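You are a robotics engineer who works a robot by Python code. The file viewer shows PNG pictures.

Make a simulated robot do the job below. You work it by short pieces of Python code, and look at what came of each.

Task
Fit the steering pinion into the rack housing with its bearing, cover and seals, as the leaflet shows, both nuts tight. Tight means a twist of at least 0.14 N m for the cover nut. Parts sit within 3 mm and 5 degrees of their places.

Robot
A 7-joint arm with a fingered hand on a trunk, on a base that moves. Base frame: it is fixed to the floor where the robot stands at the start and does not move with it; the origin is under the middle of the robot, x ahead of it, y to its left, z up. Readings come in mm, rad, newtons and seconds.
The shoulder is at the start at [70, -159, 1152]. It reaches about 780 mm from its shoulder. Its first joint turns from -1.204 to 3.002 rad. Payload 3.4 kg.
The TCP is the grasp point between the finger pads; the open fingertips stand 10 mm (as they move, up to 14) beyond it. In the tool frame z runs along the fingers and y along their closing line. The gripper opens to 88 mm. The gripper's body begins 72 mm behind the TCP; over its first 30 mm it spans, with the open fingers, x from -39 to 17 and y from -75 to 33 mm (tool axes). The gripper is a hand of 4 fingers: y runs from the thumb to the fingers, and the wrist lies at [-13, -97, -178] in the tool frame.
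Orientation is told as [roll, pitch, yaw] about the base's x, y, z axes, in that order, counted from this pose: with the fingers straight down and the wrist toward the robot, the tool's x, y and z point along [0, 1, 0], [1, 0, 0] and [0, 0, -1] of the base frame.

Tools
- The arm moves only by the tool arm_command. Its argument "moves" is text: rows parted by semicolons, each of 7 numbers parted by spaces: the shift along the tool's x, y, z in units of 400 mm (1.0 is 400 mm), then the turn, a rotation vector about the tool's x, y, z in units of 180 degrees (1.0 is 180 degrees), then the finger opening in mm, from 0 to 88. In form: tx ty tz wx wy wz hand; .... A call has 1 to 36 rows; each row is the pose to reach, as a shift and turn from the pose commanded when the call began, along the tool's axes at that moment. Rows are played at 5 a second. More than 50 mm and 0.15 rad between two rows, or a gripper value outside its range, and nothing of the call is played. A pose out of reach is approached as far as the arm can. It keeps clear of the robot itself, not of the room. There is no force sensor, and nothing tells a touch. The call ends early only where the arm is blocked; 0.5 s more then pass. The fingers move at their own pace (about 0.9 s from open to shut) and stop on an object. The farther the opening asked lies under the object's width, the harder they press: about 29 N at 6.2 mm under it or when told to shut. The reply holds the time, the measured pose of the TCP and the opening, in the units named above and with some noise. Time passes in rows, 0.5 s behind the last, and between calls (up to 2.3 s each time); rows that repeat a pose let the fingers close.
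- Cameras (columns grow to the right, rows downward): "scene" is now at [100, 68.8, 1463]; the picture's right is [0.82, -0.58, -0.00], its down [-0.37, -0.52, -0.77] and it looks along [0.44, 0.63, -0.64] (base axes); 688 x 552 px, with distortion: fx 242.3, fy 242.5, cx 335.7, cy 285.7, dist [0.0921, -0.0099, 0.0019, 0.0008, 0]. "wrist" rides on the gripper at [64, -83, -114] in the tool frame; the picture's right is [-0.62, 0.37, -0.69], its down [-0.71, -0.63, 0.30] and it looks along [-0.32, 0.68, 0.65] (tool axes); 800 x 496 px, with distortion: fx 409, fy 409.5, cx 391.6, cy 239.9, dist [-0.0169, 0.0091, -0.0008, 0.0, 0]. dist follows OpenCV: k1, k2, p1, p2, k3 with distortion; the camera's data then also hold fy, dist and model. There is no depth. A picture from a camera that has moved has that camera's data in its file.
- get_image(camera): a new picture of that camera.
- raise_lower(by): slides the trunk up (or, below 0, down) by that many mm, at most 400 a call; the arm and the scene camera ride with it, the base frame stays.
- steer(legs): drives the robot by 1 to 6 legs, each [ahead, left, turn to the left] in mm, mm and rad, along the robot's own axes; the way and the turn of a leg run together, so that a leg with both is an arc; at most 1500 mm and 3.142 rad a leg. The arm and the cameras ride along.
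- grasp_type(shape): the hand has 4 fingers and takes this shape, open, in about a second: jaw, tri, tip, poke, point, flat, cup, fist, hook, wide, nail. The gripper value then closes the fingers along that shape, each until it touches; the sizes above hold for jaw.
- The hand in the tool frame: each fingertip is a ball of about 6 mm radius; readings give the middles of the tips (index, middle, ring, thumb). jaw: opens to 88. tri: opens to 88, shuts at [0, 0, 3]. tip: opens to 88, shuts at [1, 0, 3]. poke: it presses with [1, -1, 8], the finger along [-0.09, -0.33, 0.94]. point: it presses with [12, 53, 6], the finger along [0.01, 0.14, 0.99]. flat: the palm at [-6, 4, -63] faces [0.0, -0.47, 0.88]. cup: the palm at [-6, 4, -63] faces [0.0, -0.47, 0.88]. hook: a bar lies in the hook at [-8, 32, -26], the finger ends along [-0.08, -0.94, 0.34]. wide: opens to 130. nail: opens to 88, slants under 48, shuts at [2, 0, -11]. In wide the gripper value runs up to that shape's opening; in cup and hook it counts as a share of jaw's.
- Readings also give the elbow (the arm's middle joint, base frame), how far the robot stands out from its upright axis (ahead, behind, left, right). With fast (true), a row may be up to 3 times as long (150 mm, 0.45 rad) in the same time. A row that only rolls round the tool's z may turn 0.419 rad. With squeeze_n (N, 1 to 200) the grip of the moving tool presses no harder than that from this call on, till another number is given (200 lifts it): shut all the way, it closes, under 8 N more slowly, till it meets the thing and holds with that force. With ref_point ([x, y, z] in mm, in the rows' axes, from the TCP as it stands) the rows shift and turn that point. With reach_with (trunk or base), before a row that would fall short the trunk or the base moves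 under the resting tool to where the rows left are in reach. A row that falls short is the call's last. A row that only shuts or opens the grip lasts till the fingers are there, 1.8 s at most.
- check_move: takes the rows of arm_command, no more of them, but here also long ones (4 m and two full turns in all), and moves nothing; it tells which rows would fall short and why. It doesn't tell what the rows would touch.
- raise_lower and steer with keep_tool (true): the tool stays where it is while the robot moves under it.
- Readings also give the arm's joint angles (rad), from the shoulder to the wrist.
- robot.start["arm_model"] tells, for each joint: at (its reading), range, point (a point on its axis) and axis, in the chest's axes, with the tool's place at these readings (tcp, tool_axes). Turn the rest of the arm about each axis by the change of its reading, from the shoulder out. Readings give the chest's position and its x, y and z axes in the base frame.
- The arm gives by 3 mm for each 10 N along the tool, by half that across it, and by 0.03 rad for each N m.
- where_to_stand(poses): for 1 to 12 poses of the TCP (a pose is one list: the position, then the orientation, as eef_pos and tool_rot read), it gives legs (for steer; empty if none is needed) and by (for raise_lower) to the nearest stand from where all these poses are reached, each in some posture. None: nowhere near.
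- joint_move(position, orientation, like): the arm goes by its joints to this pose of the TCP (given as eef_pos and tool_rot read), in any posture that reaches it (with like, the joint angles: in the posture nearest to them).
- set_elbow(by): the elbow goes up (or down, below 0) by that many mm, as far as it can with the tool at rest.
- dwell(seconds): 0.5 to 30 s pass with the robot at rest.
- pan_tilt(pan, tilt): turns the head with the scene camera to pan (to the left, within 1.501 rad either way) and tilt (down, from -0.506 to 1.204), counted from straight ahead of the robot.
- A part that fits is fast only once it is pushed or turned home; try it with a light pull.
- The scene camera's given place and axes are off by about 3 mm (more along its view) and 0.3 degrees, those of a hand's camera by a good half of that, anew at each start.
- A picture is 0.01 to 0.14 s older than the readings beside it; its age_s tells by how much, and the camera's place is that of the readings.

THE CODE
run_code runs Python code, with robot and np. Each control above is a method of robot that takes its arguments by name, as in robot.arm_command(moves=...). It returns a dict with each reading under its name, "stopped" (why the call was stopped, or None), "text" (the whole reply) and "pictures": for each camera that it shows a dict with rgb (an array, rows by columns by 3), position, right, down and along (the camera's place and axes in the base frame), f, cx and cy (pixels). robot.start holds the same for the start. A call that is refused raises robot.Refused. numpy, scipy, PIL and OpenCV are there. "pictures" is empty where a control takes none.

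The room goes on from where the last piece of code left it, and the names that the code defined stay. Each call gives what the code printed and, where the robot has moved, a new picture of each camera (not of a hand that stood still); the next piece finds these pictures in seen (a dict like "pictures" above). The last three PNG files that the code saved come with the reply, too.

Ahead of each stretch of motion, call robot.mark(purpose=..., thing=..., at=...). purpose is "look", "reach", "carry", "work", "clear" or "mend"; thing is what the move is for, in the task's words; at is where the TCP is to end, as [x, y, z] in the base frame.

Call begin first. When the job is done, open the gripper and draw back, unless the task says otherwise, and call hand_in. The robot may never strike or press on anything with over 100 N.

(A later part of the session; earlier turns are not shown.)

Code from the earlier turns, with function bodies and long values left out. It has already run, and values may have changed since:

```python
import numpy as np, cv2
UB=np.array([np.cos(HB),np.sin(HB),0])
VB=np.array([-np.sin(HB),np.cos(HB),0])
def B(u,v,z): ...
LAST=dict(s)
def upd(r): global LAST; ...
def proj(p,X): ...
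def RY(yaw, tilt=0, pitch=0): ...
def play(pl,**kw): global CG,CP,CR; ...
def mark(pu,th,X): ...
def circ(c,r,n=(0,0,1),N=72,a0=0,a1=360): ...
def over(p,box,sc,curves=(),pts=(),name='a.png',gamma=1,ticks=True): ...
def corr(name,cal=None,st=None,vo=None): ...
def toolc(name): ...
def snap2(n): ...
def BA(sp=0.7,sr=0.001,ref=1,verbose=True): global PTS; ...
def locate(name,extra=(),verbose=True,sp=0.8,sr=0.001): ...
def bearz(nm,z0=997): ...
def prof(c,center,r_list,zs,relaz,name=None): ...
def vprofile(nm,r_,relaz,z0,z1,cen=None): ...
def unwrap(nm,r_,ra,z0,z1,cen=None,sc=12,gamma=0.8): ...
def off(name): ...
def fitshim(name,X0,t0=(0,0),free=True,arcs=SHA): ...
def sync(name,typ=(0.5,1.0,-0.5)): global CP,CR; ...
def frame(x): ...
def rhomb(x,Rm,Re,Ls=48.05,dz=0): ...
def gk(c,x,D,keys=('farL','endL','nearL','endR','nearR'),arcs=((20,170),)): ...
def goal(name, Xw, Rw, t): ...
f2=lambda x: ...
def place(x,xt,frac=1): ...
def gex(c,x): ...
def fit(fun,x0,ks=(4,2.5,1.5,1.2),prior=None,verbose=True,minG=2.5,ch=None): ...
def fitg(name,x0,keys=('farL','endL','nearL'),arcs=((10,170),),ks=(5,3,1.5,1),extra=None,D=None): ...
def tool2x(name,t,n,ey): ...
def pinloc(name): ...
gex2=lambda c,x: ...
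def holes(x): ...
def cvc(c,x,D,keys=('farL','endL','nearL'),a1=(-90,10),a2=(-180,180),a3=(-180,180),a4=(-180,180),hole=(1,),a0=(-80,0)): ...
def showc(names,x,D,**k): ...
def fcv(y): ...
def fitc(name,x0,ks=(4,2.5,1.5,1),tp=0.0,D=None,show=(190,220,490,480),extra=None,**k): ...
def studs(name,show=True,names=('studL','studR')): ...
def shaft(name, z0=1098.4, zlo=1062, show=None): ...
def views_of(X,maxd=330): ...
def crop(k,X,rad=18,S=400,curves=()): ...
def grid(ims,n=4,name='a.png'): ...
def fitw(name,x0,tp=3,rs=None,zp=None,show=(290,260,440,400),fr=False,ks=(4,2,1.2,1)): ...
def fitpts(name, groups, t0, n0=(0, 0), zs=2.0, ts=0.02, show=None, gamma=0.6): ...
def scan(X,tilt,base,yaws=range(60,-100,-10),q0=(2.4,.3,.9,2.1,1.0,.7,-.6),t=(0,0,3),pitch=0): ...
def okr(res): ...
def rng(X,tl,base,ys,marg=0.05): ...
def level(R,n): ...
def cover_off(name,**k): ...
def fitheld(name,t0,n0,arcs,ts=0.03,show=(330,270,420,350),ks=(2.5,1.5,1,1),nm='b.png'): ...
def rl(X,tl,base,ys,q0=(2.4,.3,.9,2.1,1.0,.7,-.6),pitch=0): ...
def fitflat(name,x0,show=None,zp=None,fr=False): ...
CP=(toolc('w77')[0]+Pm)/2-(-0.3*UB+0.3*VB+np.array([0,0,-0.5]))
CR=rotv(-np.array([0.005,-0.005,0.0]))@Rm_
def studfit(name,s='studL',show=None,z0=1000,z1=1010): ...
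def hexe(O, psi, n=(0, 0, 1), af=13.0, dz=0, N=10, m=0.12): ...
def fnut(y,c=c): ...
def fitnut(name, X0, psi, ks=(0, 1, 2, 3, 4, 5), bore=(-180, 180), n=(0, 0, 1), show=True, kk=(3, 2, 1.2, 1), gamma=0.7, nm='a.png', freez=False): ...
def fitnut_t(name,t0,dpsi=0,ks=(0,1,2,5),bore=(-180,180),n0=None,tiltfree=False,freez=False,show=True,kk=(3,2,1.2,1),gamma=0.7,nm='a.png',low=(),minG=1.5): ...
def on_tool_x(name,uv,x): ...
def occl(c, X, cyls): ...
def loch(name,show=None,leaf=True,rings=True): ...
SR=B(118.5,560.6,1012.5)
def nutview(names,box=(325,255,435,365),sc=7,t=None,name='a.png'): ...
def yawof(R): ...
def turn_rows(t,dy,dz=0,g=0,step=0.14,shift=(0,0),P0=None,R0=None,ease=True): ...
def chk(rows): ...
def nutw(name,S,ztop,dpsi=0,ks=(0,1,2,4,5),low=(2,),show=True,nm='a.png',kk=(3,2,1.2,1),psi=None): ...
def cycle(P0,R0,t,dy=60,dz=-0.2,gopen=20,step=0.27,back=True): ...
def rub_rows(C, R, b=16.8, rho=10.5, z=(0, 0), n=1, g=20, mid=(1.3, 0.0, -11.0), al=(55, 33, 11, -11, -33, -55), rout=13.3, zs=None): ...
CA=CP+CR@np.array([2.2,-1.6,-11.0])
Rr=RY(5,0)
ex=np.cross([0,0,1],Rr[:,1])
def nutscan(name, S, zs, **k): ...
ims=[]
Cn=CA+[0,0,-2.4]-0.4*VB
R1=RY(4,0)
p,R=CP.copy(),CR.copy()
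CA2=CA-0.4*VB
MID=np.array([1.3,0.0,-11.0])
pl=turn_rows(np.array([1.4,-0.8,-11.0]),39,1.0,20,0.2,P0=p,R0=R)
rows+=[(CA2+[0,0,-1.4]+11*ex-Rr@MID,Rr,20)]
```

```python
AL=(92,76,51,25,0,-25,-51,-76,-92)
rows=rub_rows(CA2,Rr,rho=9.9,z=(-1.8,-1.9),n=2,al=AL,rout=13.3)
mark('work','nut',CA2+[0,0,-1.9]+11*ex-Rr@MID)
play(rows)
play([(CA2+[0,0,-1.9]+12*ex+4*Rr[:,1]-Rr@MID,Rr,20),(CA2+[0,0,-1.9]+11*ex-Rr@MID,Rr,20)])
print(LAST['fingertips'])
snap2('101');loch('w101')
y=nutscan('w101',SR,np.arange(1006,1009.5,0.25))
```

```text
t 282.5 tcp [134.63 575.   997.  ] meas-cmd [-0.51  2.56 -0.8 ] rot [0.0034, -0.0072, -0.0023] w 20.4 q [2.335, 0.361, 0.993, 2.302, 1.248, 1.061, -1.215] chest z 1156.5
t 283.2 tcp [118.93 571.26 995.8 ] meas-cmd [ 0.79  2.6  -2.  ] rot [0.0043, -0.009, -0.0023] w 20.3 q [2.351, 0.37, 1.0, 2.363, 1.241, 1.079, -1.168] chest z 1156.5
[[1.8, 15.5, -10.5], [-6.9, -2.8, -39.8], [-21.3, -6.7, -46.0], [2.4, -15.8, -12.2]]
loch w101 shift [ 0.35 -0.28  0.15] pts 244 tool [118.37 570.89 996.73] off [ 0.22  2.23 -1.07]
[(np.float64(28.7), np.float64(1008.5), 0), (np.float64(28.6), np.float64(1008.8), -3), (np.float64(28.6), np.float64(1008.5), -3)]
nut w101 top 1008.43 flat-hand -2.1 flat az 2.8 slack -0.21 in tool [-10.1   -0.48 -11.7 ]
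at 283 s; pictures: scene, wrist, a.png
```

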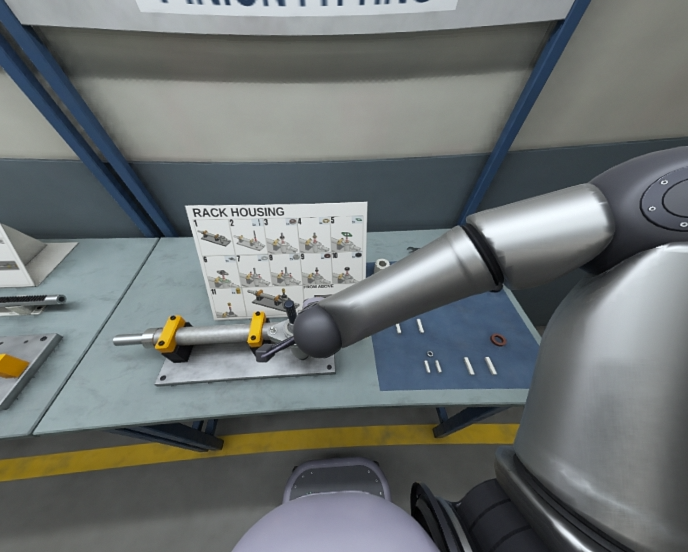

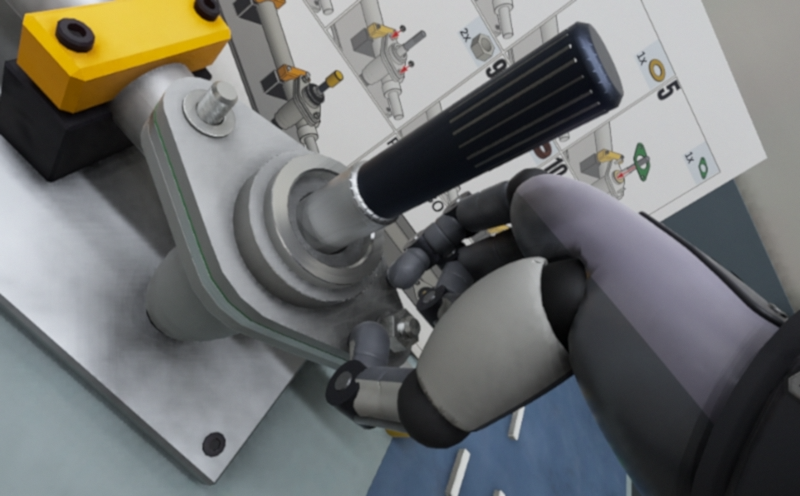

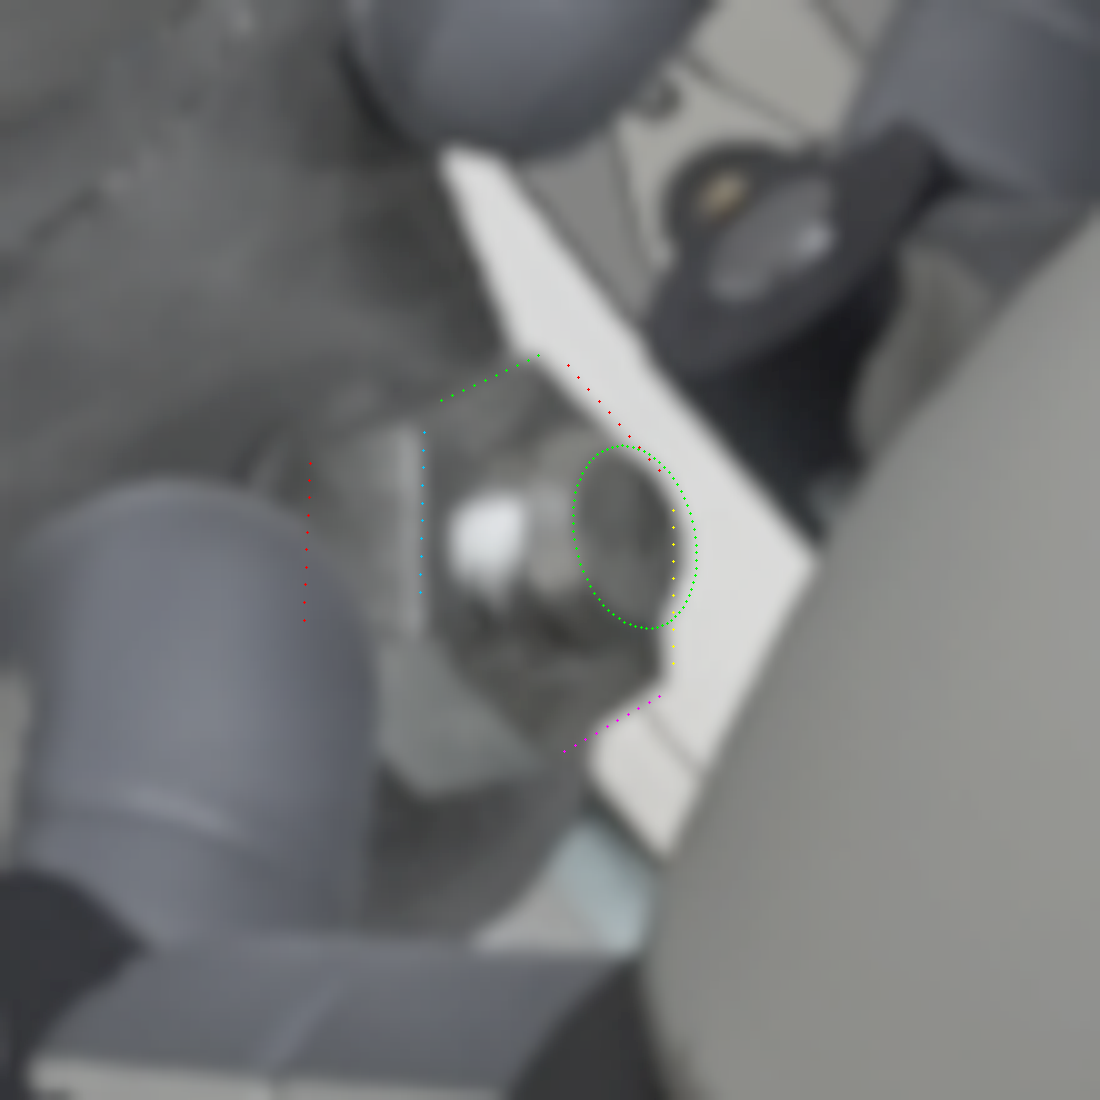

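```python
MIDP=np.array([1.4,-0.9,-11.0])
Cn=CA2+[0,0,-2.1]
def stroke(C,y0,y1,tilt=0,gopen=18,step=0.3,mid=None,dz=0,opening=True):
    mid=MIDP if mid is None else mid
    R0=RY(y0,tilt);P0=C-R0@mid
    rows=[(P0,R0,0)]+turn_rows(mid,y1-y0,dz,0,step,P0=P0,R0=R0);p,R,_=rows[-1]
    if opening: rows+=[(p,R,gopen)]
    return rows
def swing(C,y0,y1,tilt=0,gopen=18,step=0.3,mid=None):
    mid=MIDP if mid is None else mid;R0=RY(y0,tilt)
    return turn_rows(mid,y1-y0,0,gopen,step,P0=C-R0@mid,R0=R0)
R1=RY(4,0)
rows=[(Cn+5*ex-R1@MIDP,R1,20),(Cn-R1@MIDP,R1,20)]+stroke(Cn,4,-38,gopen=19)
for i in range(2): rows+=swing(Cn,-38,27,gopen=19)+stroke(Cn,27,-38,gopen=19)
print(len(rows))
mark('work','nut',rows[-1][0])
play(rows,squeeze_n=10)
print(LAST['fingertips'])
snap2('102');loch('w102')
y=nutscan('w102',SR,np.arange(1006,1009,0.25))
```

```text
32
t 295.2 tcp [119.89 559.8  997.  ] meas-cmd [ 1.05  2.46 -0.6 ] rot [0.0017, -0.0079, 0.0032] w 18.9 q [2.309, 0.159, 1.065, 2.168, 1.614, 1.424, -0.648] chest z 1158.2
[[1.8, 15.5, -10.5], [-6.9, -2.8, -39.8], [-21.1, -5.8, -47.6], [2.5, -15.7, -10.8]]
loch w102 shift [-0.39 -0.72  0.19] pts 244 tool [119.16 559.59 997.15] off [ 0.32  2.25 -0.45]
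[(np.float64(25.8), np.float64(1008.8), 15), (np.float64(25.7), np.float64(1008.5), 15), (np.float64(25.6), np.float64(1008.8), 12)]
nut w102 top 1008.89 flat-hand 13.8 flat az -23.9 slack -0.48 in tool [  0.83  -0.78 -11.74]
at 295 s; pictures: scene, wrist, a.png
```

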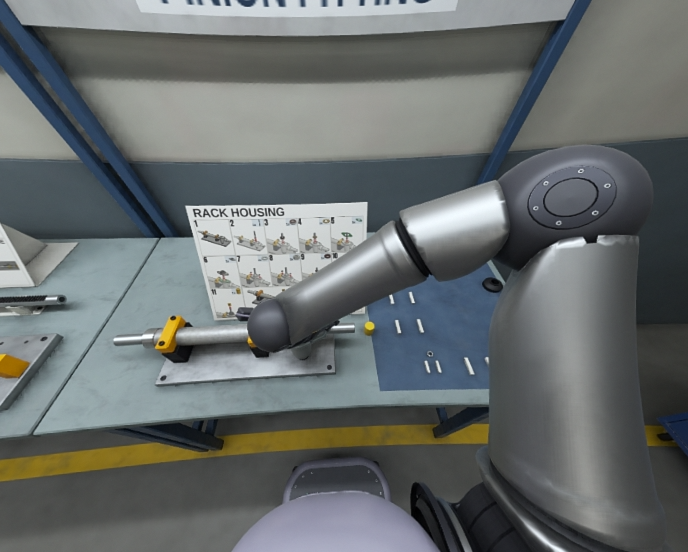

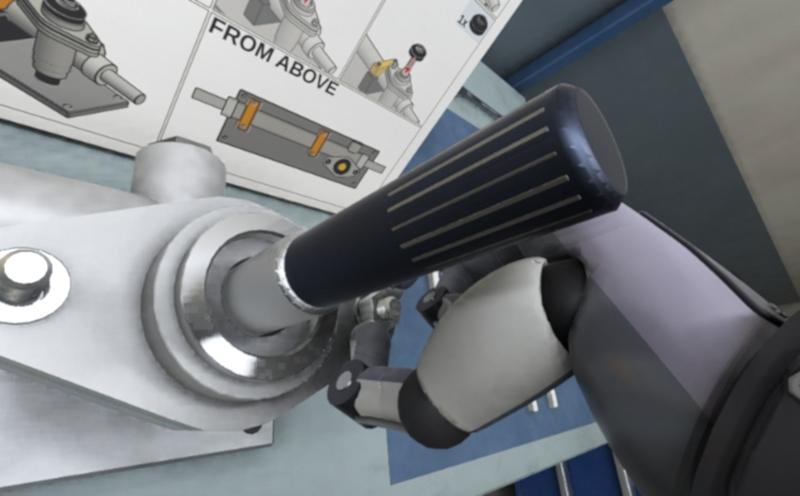

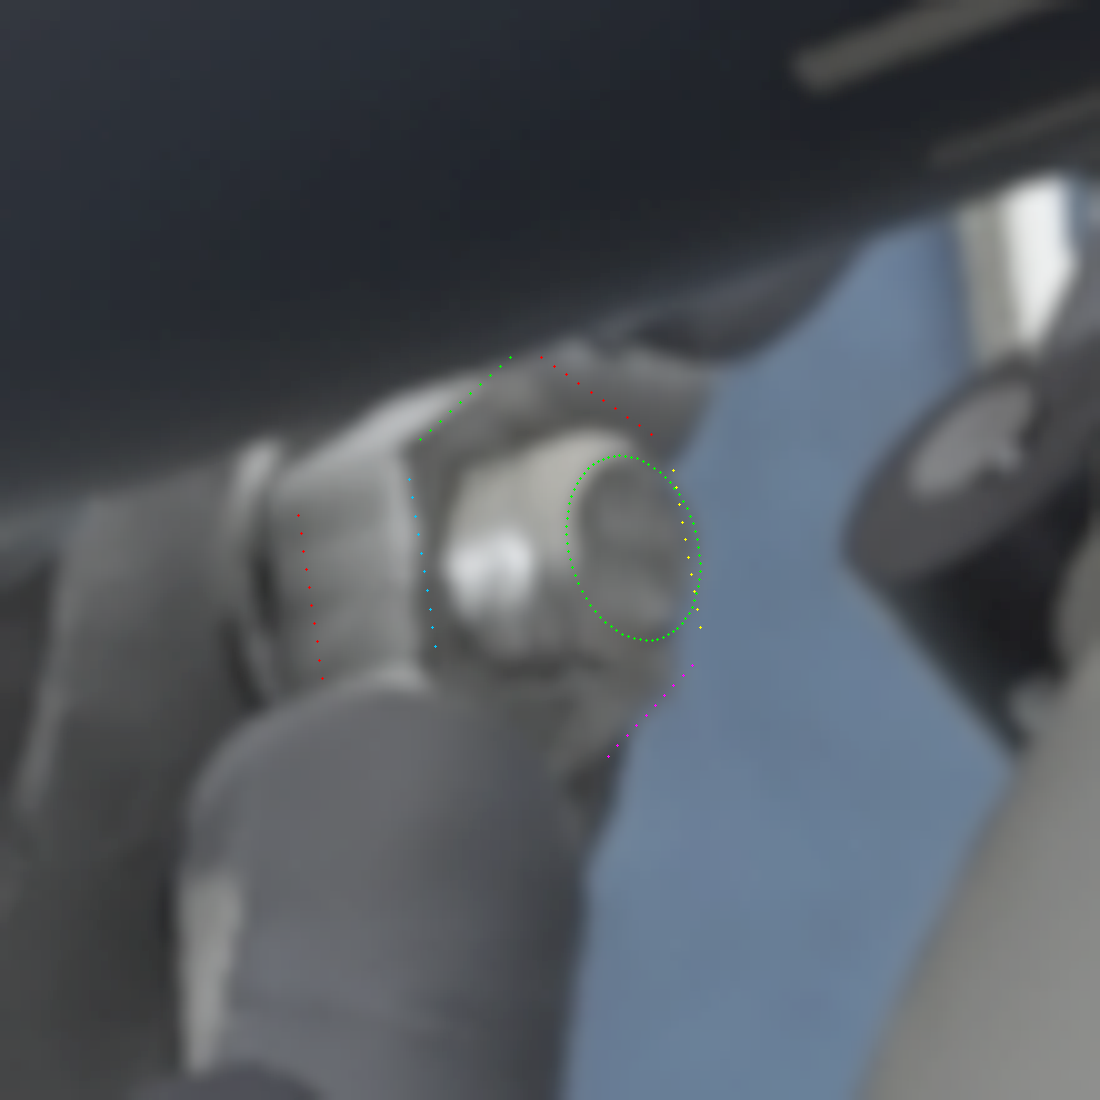

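```python
Cn=Cn-0.3*VB-0.3*UB
rows=swing(Cn,-38,30,gopen=19)+stroke(Cn,30,-38,gopen=19)+swing(Cn,-38,30,gopen=19)+stroke(Cn,30,-30,opening=False)
play(rows,squeeze_n=10)
print(LAST['fingertips'])
snap2('103');loch('w103')
def nutpic(names,S,zt=1007.2,name='a.png',gain=2.0,az=None):
    ims=[]
    for i,k in enumerate(names):
        c=corr(k);uv=proj(c,S-[0,0,6])[0].round().astype(int);box=(uv[0]-42,uv[1]-42,uv[0]+42,uv[1]+42);yw=yawof(toolc(k)[1]);a=yw if az is None else az
        im=over(c,box,9,name=None);im=np.clip((im.astype(float)-25)*gain,0,255).astype(np.uint8)
        for cur,col in ((circ(np.r_[S[:2],1000.5],8),(255,0,0)),(np.vstack(hexe(np.r_[S[:2],zt],a,N=6)),(0,255,0)),(circ(S,3.2,N=24),(0,200,255))):
            for q in (proj(c,cur)+.5-box[:2])*9-.5: cv2.circle(im,tuple(int(round(b)) for b in q),1,col,-1)
        cv2.putText(im,'%s yaw %.0f'%(k,yw),(5,20),0,0.7,(255,255,0),2);ims.append(im)
    grid(ims,2,name)
nutpic(['w99','w103'],SR)
```

```text
t 303.0 tcp [118.98 559.07 998.  ] meas-cmd [0.21 2.04 0.4 ] rot [-0.0025, -0.0087, 0.0006] w 8.2 q [2.304, 0.208, 1.073, 2.224, 1.529, 1.398, -0.731] chest z 1157.0
[[3.6, 9.4, -9.3], [-7.4, -1.8, -48.6], [-22.0, -3.8, -54.8], [1.8, -12.0, -11.9]]
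loch w103 shift [ 0.   -0.19  0.13] pts 243 tool [118.42 558.58 997.66] off [-0.35  1.55  0.06]
at 303 s; pictures: scene, wrist, a.png
```

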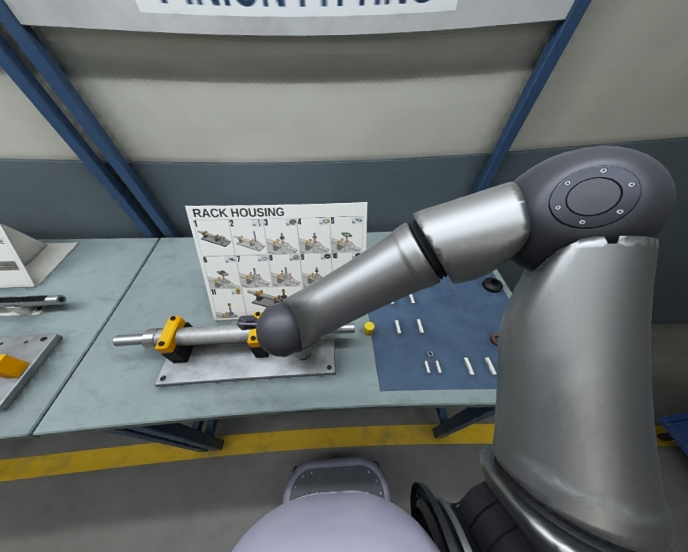

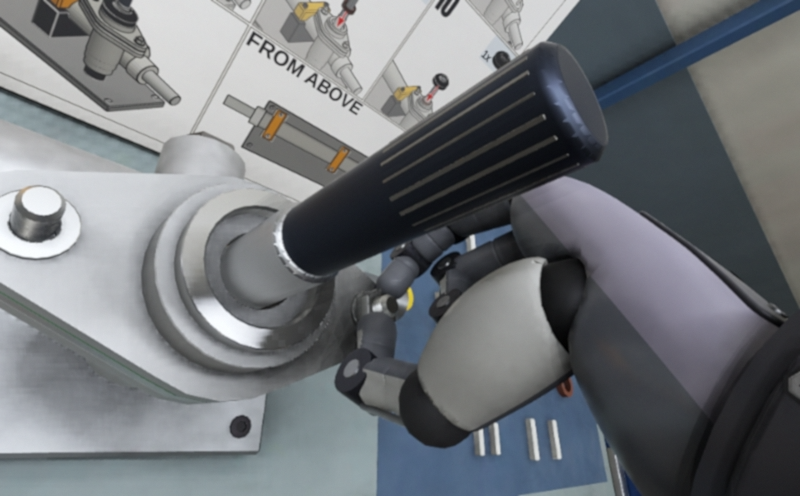

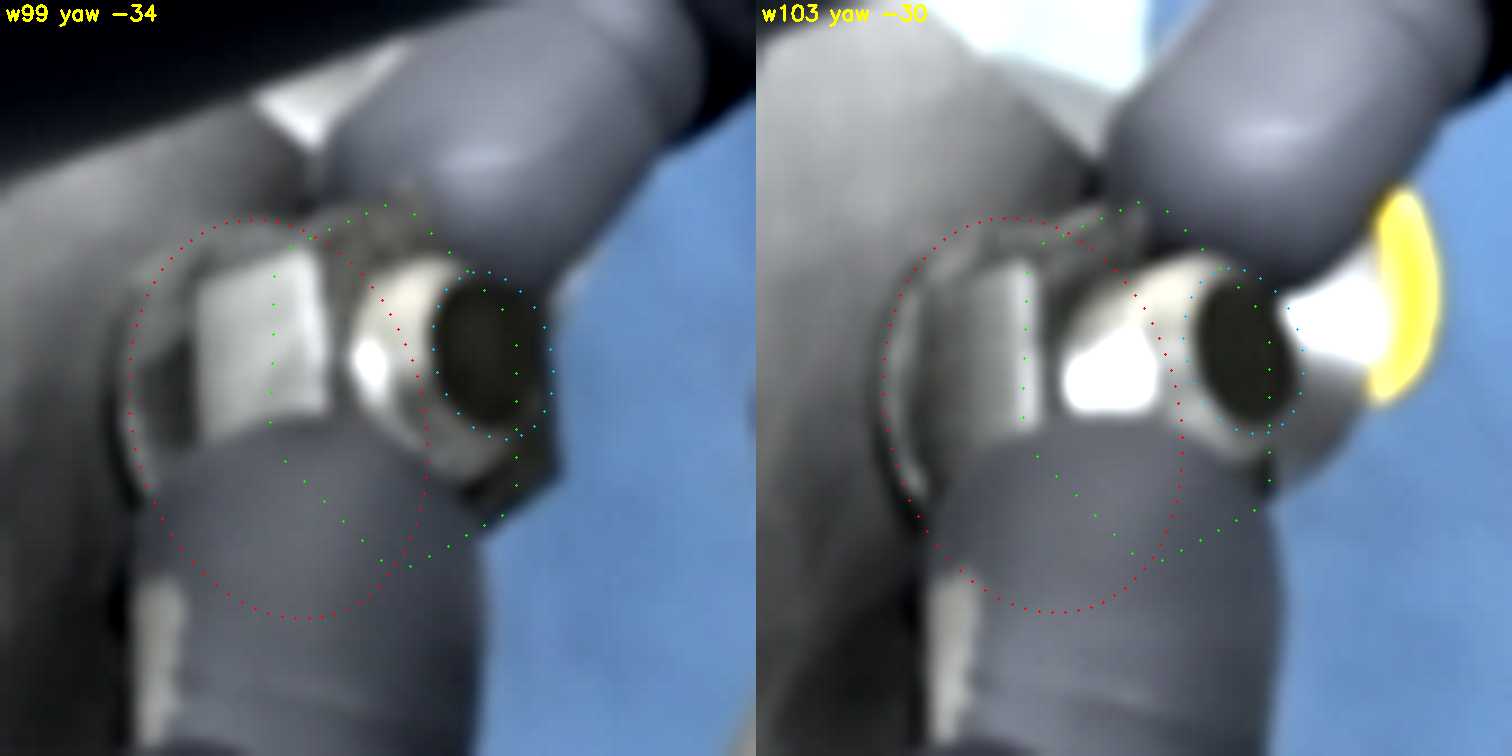

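```python
rows=[(CP.copy(),CR.copy(),19)]+swing(Cn,-30,33,gopen=19)+[(Cn-RY(33)@MIDP,RY(33),19)]+stroke(Cn,33,-2,opening=False,step=0.2)
play(rows,squeeze_n=12)
print(LAST['fingertips'])
snap2('104');loch('w104')
nutpic(['w103','w104'],SR)
```

```text
t 307.8 tcp [119.51 557.06 998.1 ] meas-cmd [-0.03 -0.21  0.5 ] rot [0.007, -0.0082, 0.0029] w 7.9 q [2.335, 0.384, 1.014, 2.368, 1.265, 1.162, -1.089] chest z 1156.7
[[5.1, 9.0, -9.4], [-7.4, -1.8, -48.6], [-20.8, -3.7, -54.1], [1.8, -12.0, -11.9]]
loch w104 shift [ 0.52 -0.23  0.09] pts 266 tool [119.09 558.33 997.45] off [-0.45  1.07 -0.16]
at 308 s; pictures: scene, wrist, a.png
```

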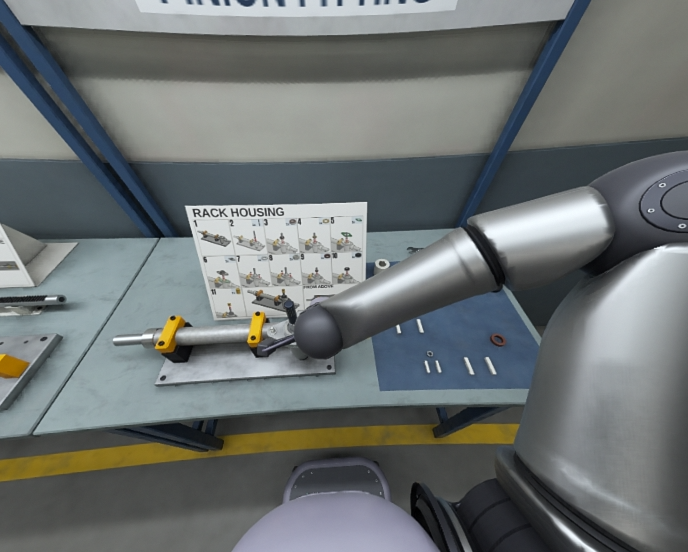

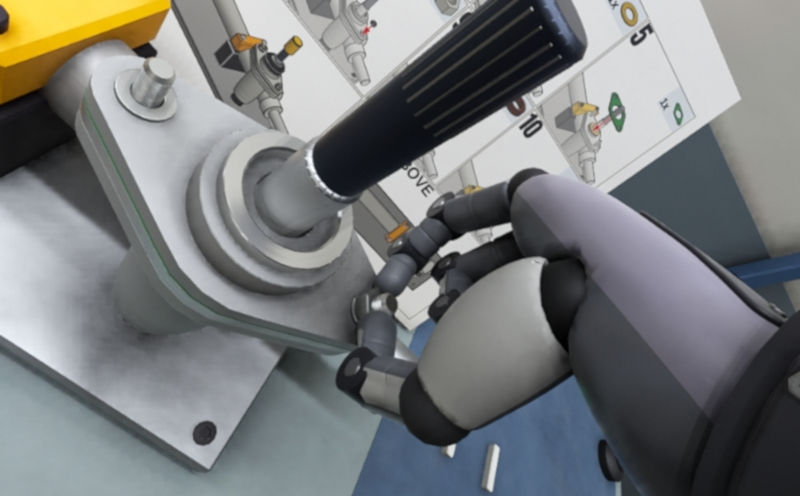

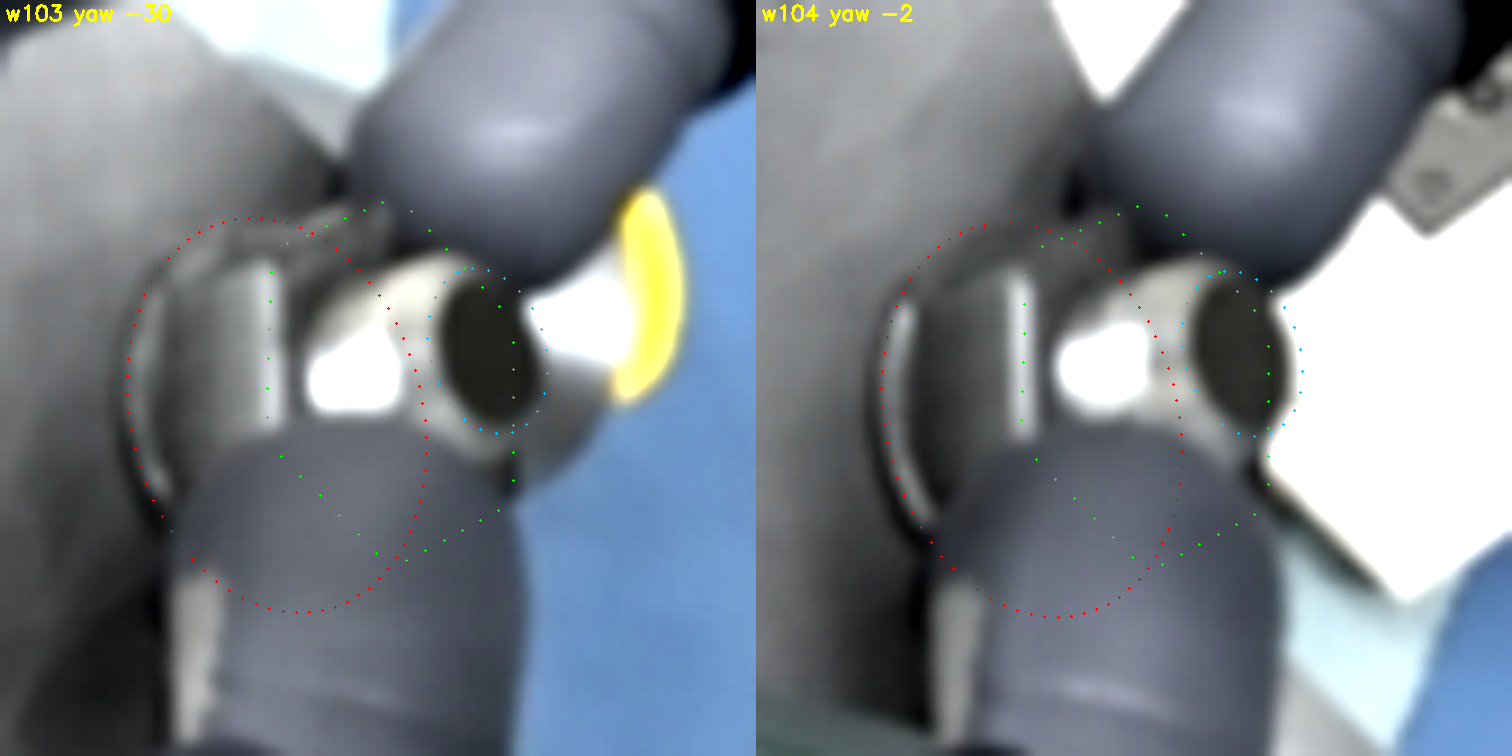

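```python
rows=stroke(Cn,-2,-32,opening=False,step=0.15)
play(rows,squeeze_n=18)
print(LAST['fingertips'])
snap2('105');loch('w105')
nutpic(['w104','w105'],SR)
```

```text
t 309.5 tcp [117.81 558.23 998.6 ] meas-cmd [-0.9  1.2  1. ] rot [0.0045, -0.0081, 0.0035] w 7.0 q [2.302, 0.204, 1.075, 2.213, 1.546, 1.407, -0.714] chest z 1157.4
[[2.4, 8.8, -9.9], [-7.4, -1.8, -48.6], [-20.8, -3.7, -54.1], [2.3, -12.0, -12.3]]
loch w105 shift [-0.13 -0.15  0.73] pts 242 tool [118.08 558.4  997.36] off [-0.64  1.37 -0.24]
at 309 s; pictures: scene, wrist, a.png
```

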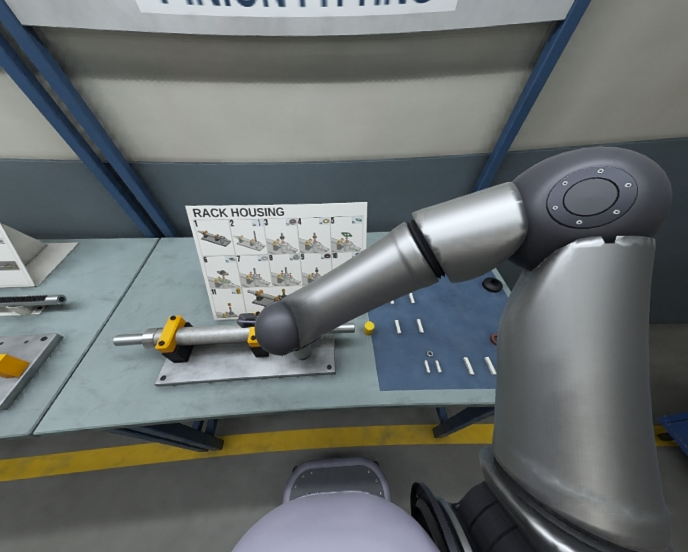

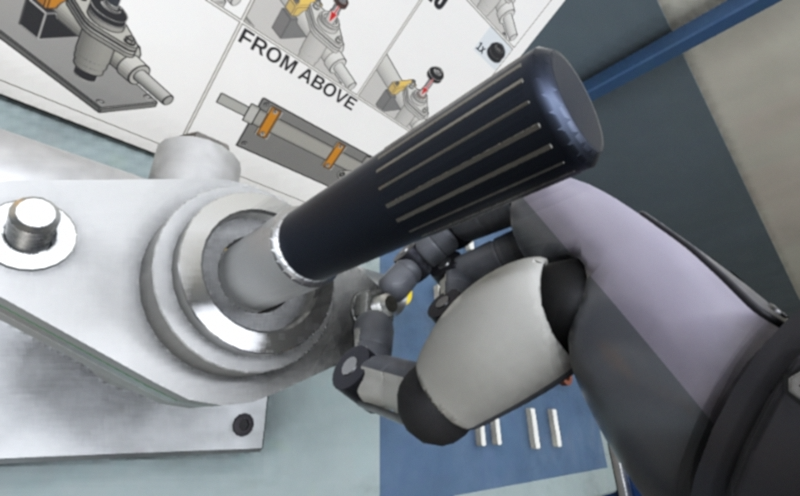

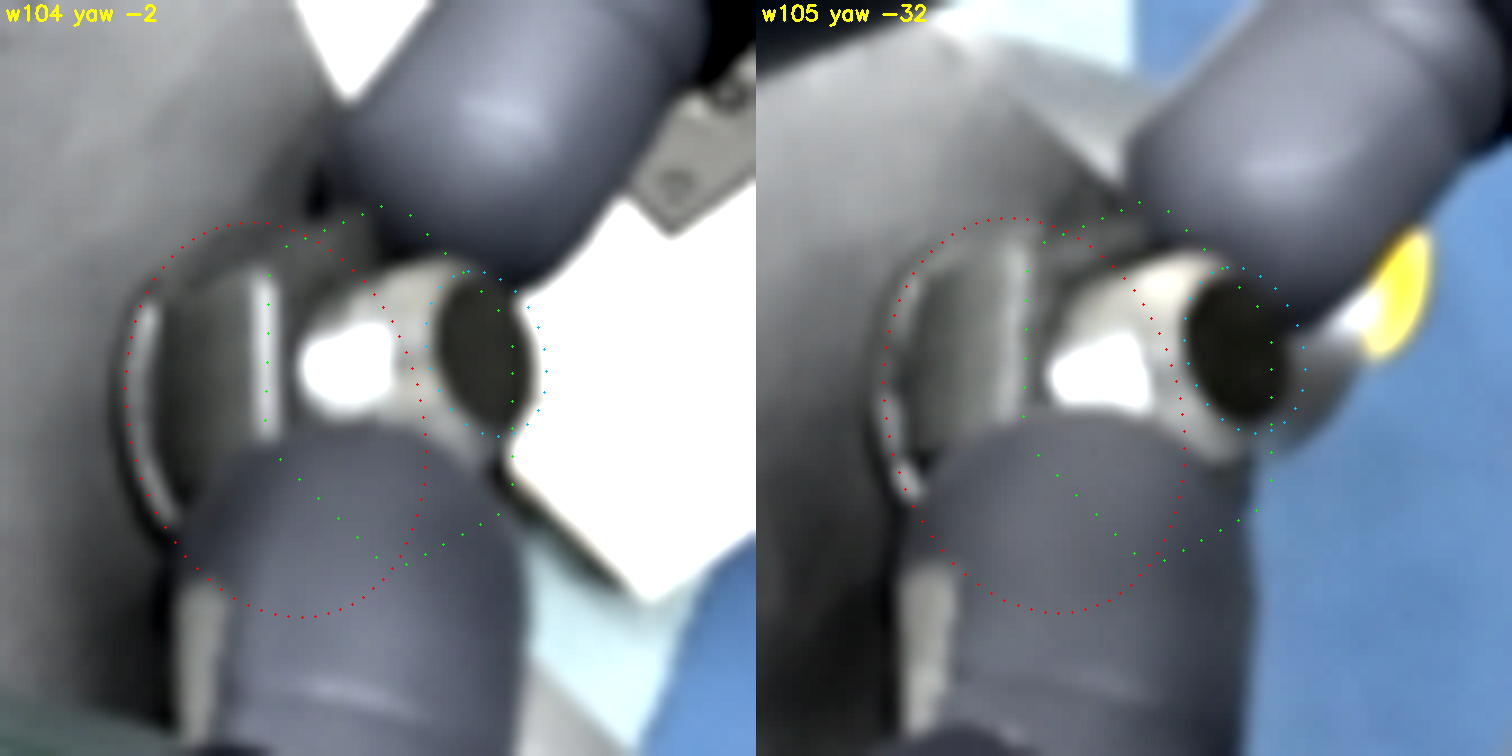

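```python
def regrip(C,yfrom,y0,tilt=0,g=19,step=0.3): return [(CP.copy(),CR.copy(),g)]+swing(C,yfrom,y0,tilt,gopen=g,step=step)+[(C-RY(y0,tilt)@MIDP,RY(y0,tilt),g)]
rows=regrip(Cn,-32,26)+stroke(Cn,26,-8,opening=False,step=0.17)
play(rows,squeeze_n=18)
print(LAST['fingertips'])
snap2('106');loch('w106')
nutpic(['w105','w106'],SR,zt=1006.8)
```

```text
t 314.3 tcp [119.48 558.99 999.7 ] meas-cmd [0.09 1.81 2.1 ] rot [0.0045, -0.0113, 0.0006] w 2.5 q [2.334, 0.346, 1.037, 2.339, 1.328, 1.223, -1.018] chest z 1156.6
[[3.0, 5.0, -11.3], [-7.3, -2.4, -50.6], [-20.7, -5.6, -54.3], [1.8, -8.9, -11.8]]
loch w106 shift [ 0.48  0.03 -0.06] pts 267 tool [119.78 558.23 999.82] off [0.39 1.04 2.22]
at 314 s; pictures: scene, wrist, a.png
```

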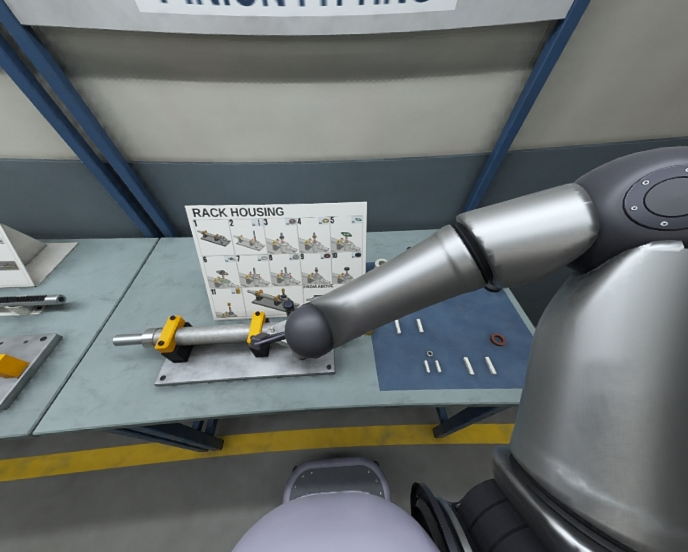

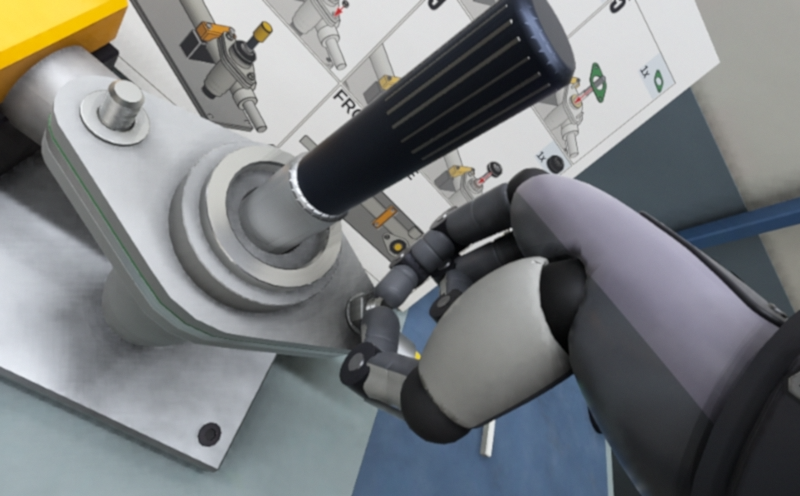

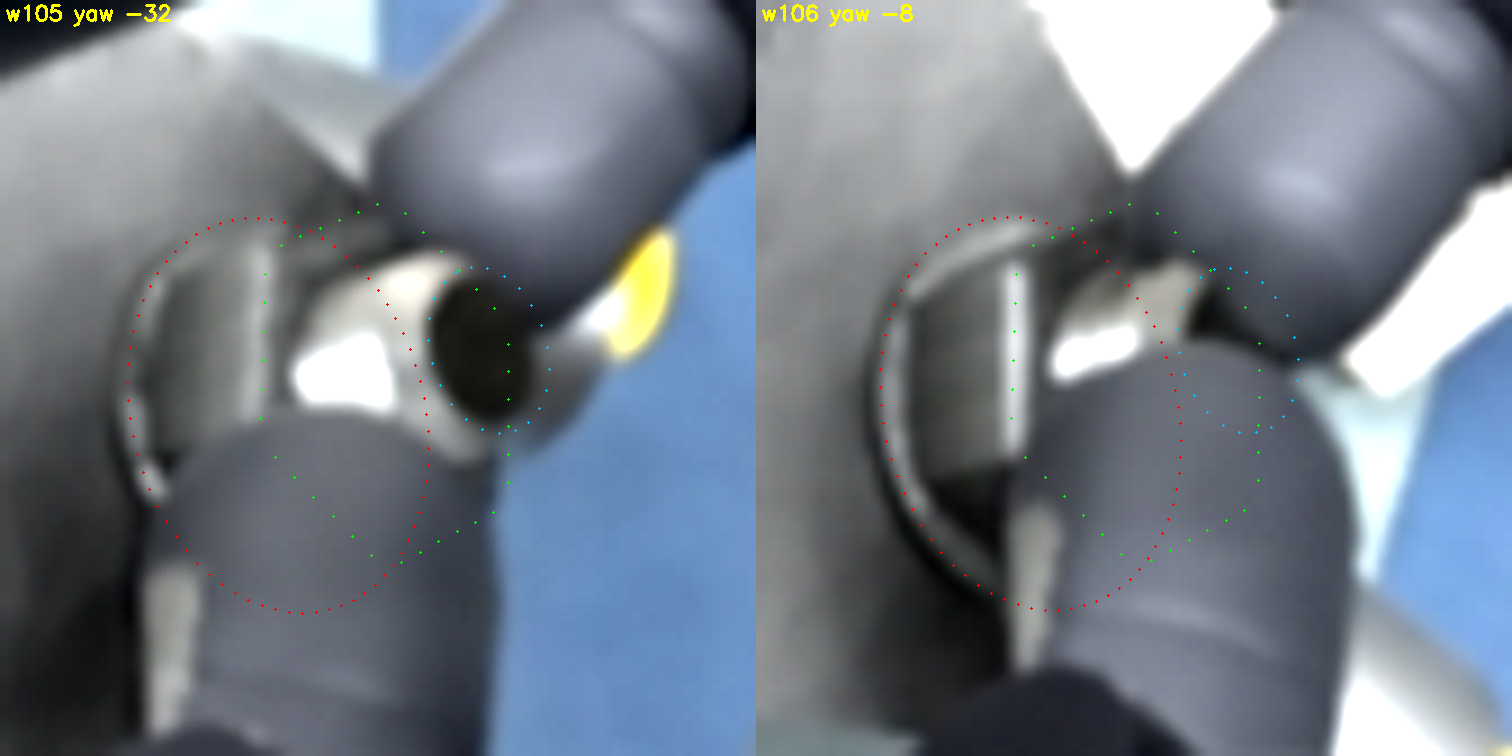

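```python
Cl=Cn+[0,0,-2.3];R1=RY(-8)
mark('work','nut',Cl-R1@MIDP)
rows=[(CP+[0,0,2],CR.copy(),10),(CP+[0,0,2],CR.copy(),19),(Cn-R1@MIDP,R1,19),(Cl-R1@MIDP,R1,19),(Cl-R1@MIDP,R1,19),(Cl-R1@MIDP,R1,0)]
play(rows,squeeze_n=11)
print(LAST['fingertips'])
snap2('107');loch('w107')
nutpic(['w106','w107'],SR,zt=1006.8)
```

```text
t 317.8 tcp [120.8  558.82 995.3 ] meas-cmd [ 1.42  1.63 -0.  ] rot [0.0022, -0.0098, 0.0006] w 6.6 q [2.311, 0.346, 1.038, 2.339, 1.311, 1.236, -1.011] chest z 1156.4
[[3.7, 7.7, -11.3], [-8.9, -3.0, -46.4], [-21.0, -5.9, -52.1], [2.0, -11.9, -12.0]]
loch w107 shift [ 0.58 -0.39 -0.08] pts 265 tool [119.7  558.81 996.03] off [0.32 1.63 0.73]
at 318 s; pictures: scene, wrist, a.png
```

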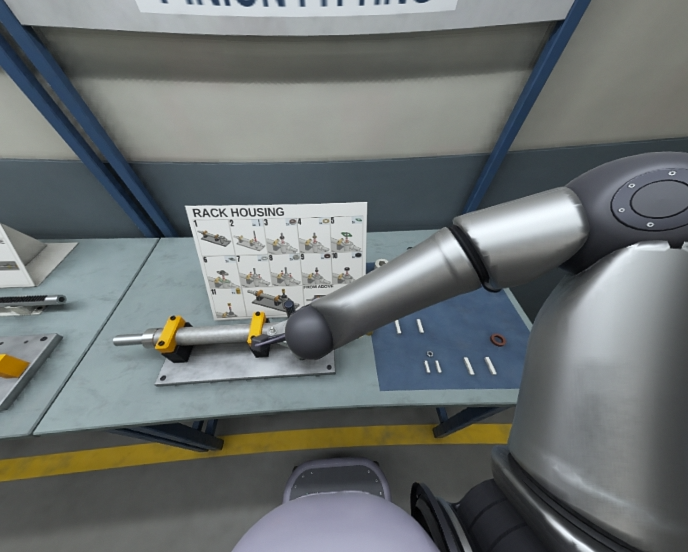

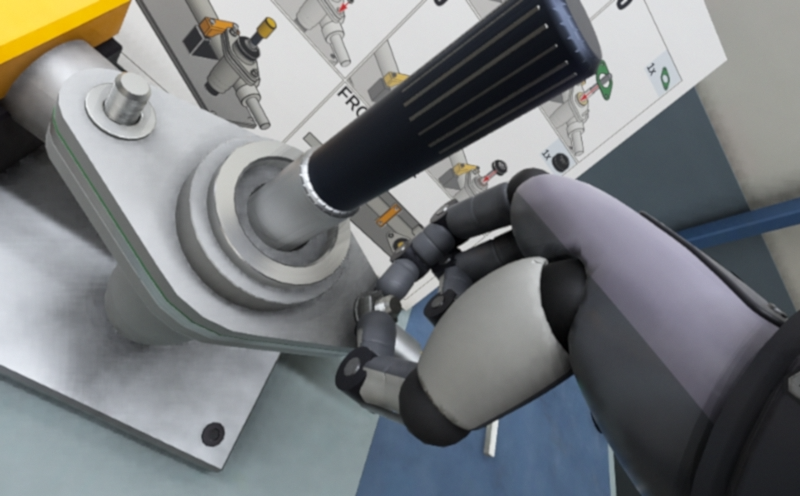

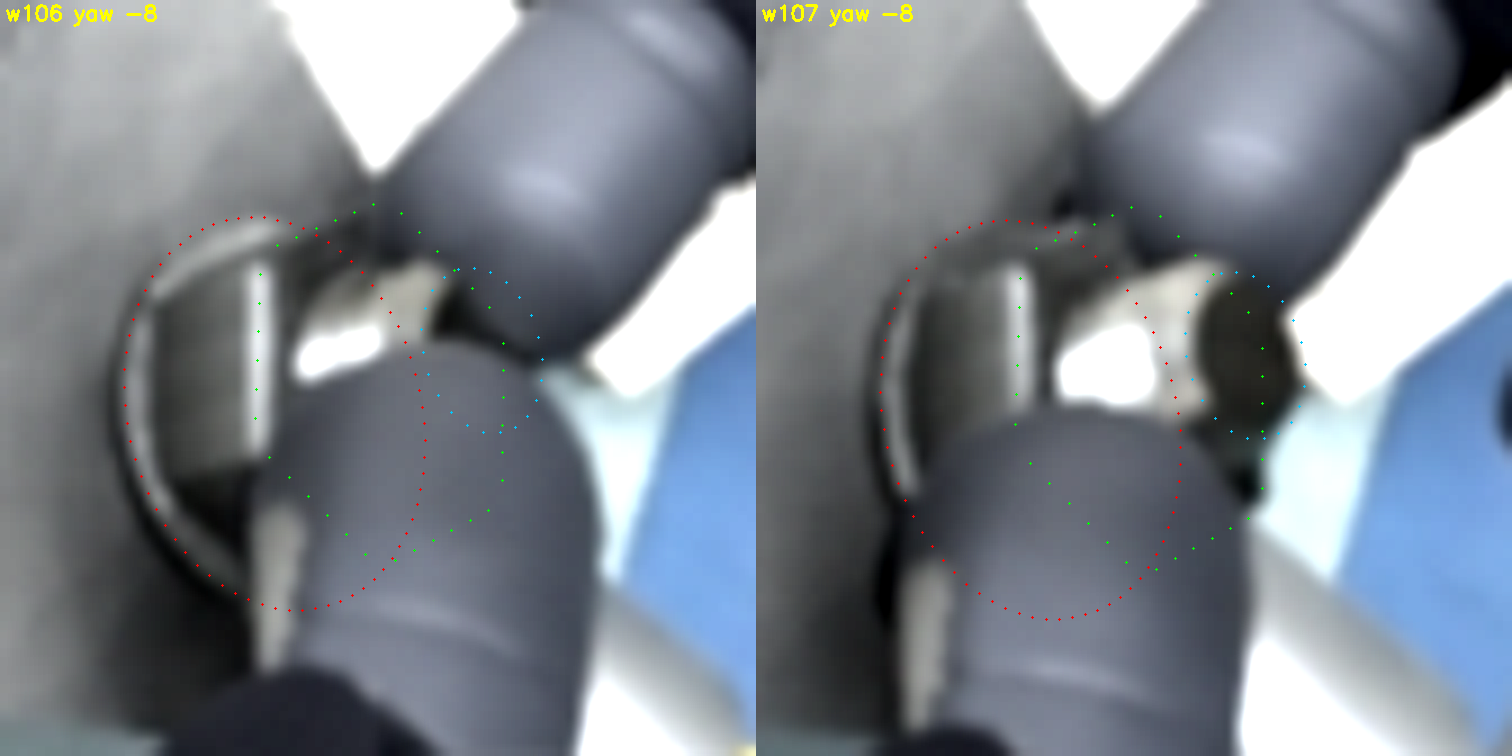

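```python
rows=stroke(Cl,-8,-38,opening=False,step=0.14)
play(rows,squeeze_n=18)
print(LAST['fingertips'])
snap2('108');loch('w108')
nutpic(['w107','w108'],SR,zt=1006.8)
```

```text
t 319.6 tcp [ 120.09  559.19 1000.  ] meas-cmd [1.55 2.15 4.7 ] rot [0.0046, -0.0119, 0.0043] w 4.6 q [2.29, 0.176, 1.086, 2.169, 1.6, 1.454, -0.648] chest z 1156.9
[[3.2, 4.4, -12.4], [-7.3, -1.1, -48.6], [-22.2, -4.1, -54.6], [0.9, -9.3, -13.1]]
loch w108 shift [ 0.05 -0.4   0.21] pts 247 tool [119.36 559.39 999.89] off [0.83 2.36 4.58]
at 320 s; pictures: scene, wrist, a.png
```

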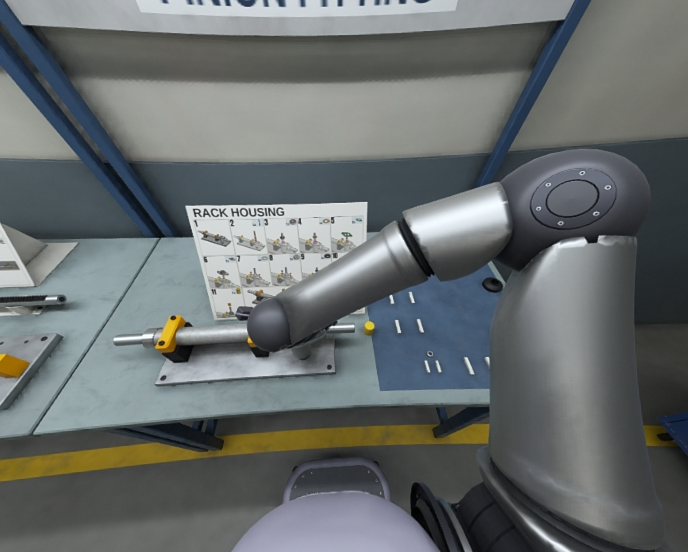

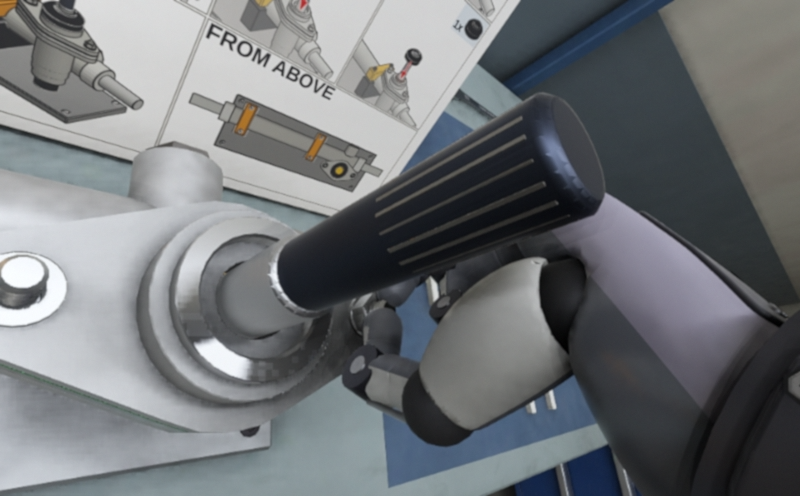

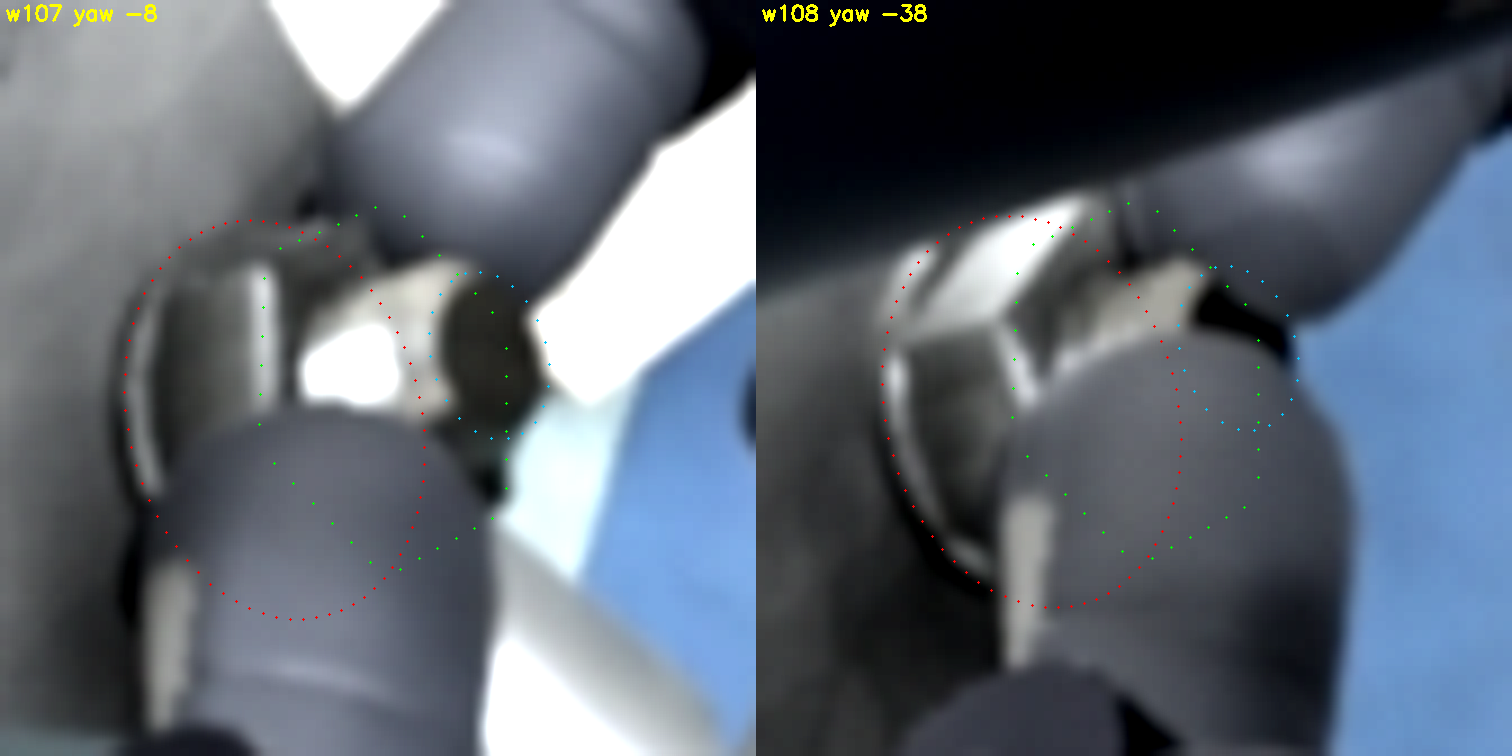

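```python
R1=RY(-13)
mark('mend','nut',Cn+[0,0,15]-R1@MIDP)
rows=[(CP+[0,0,5],CR.copy(),8),(CP+[0,0,7],CR.copy(),19)]+[(Cn+[0,0,z]-RY(y)@MIDP,RY(y),19) for z,y in ((9,-33),(15,-26),(21,-19),(26,-13))]
play(rows)
snap2('109');loch('w109')
y=nutw('w109',SR,1006.8,psi=-13,ks=(0,1,2,5),nm='b.png')
upd(robot.grasp_type(shape='tip'));CG=88
```

```text
t 321.3 tcp [ 119.02  559.48 1022.5 ] meas-cmd [-0.23  2.35 -1.1 ] rot [0.0031, -0.0087, -0.0021] w 19.3 q [2.354, 0.356, 1.105, 2.309, 1.438, 1.306, -1.014] chest z 1156.9
loch w109 shift [ 0.37 -0.62 -0.07] pts 283 tool [ 118.49  558.5  1023.1 ] off [-0.76  1.37 -0.5 ]
nut w109 top 1006.69 flat-hand -6.0 flat az -19.1 slack -0.66 in tool [ 2.56 -0.21 16.41]
at 322 s; pictures: scene, wrist, b.png
```

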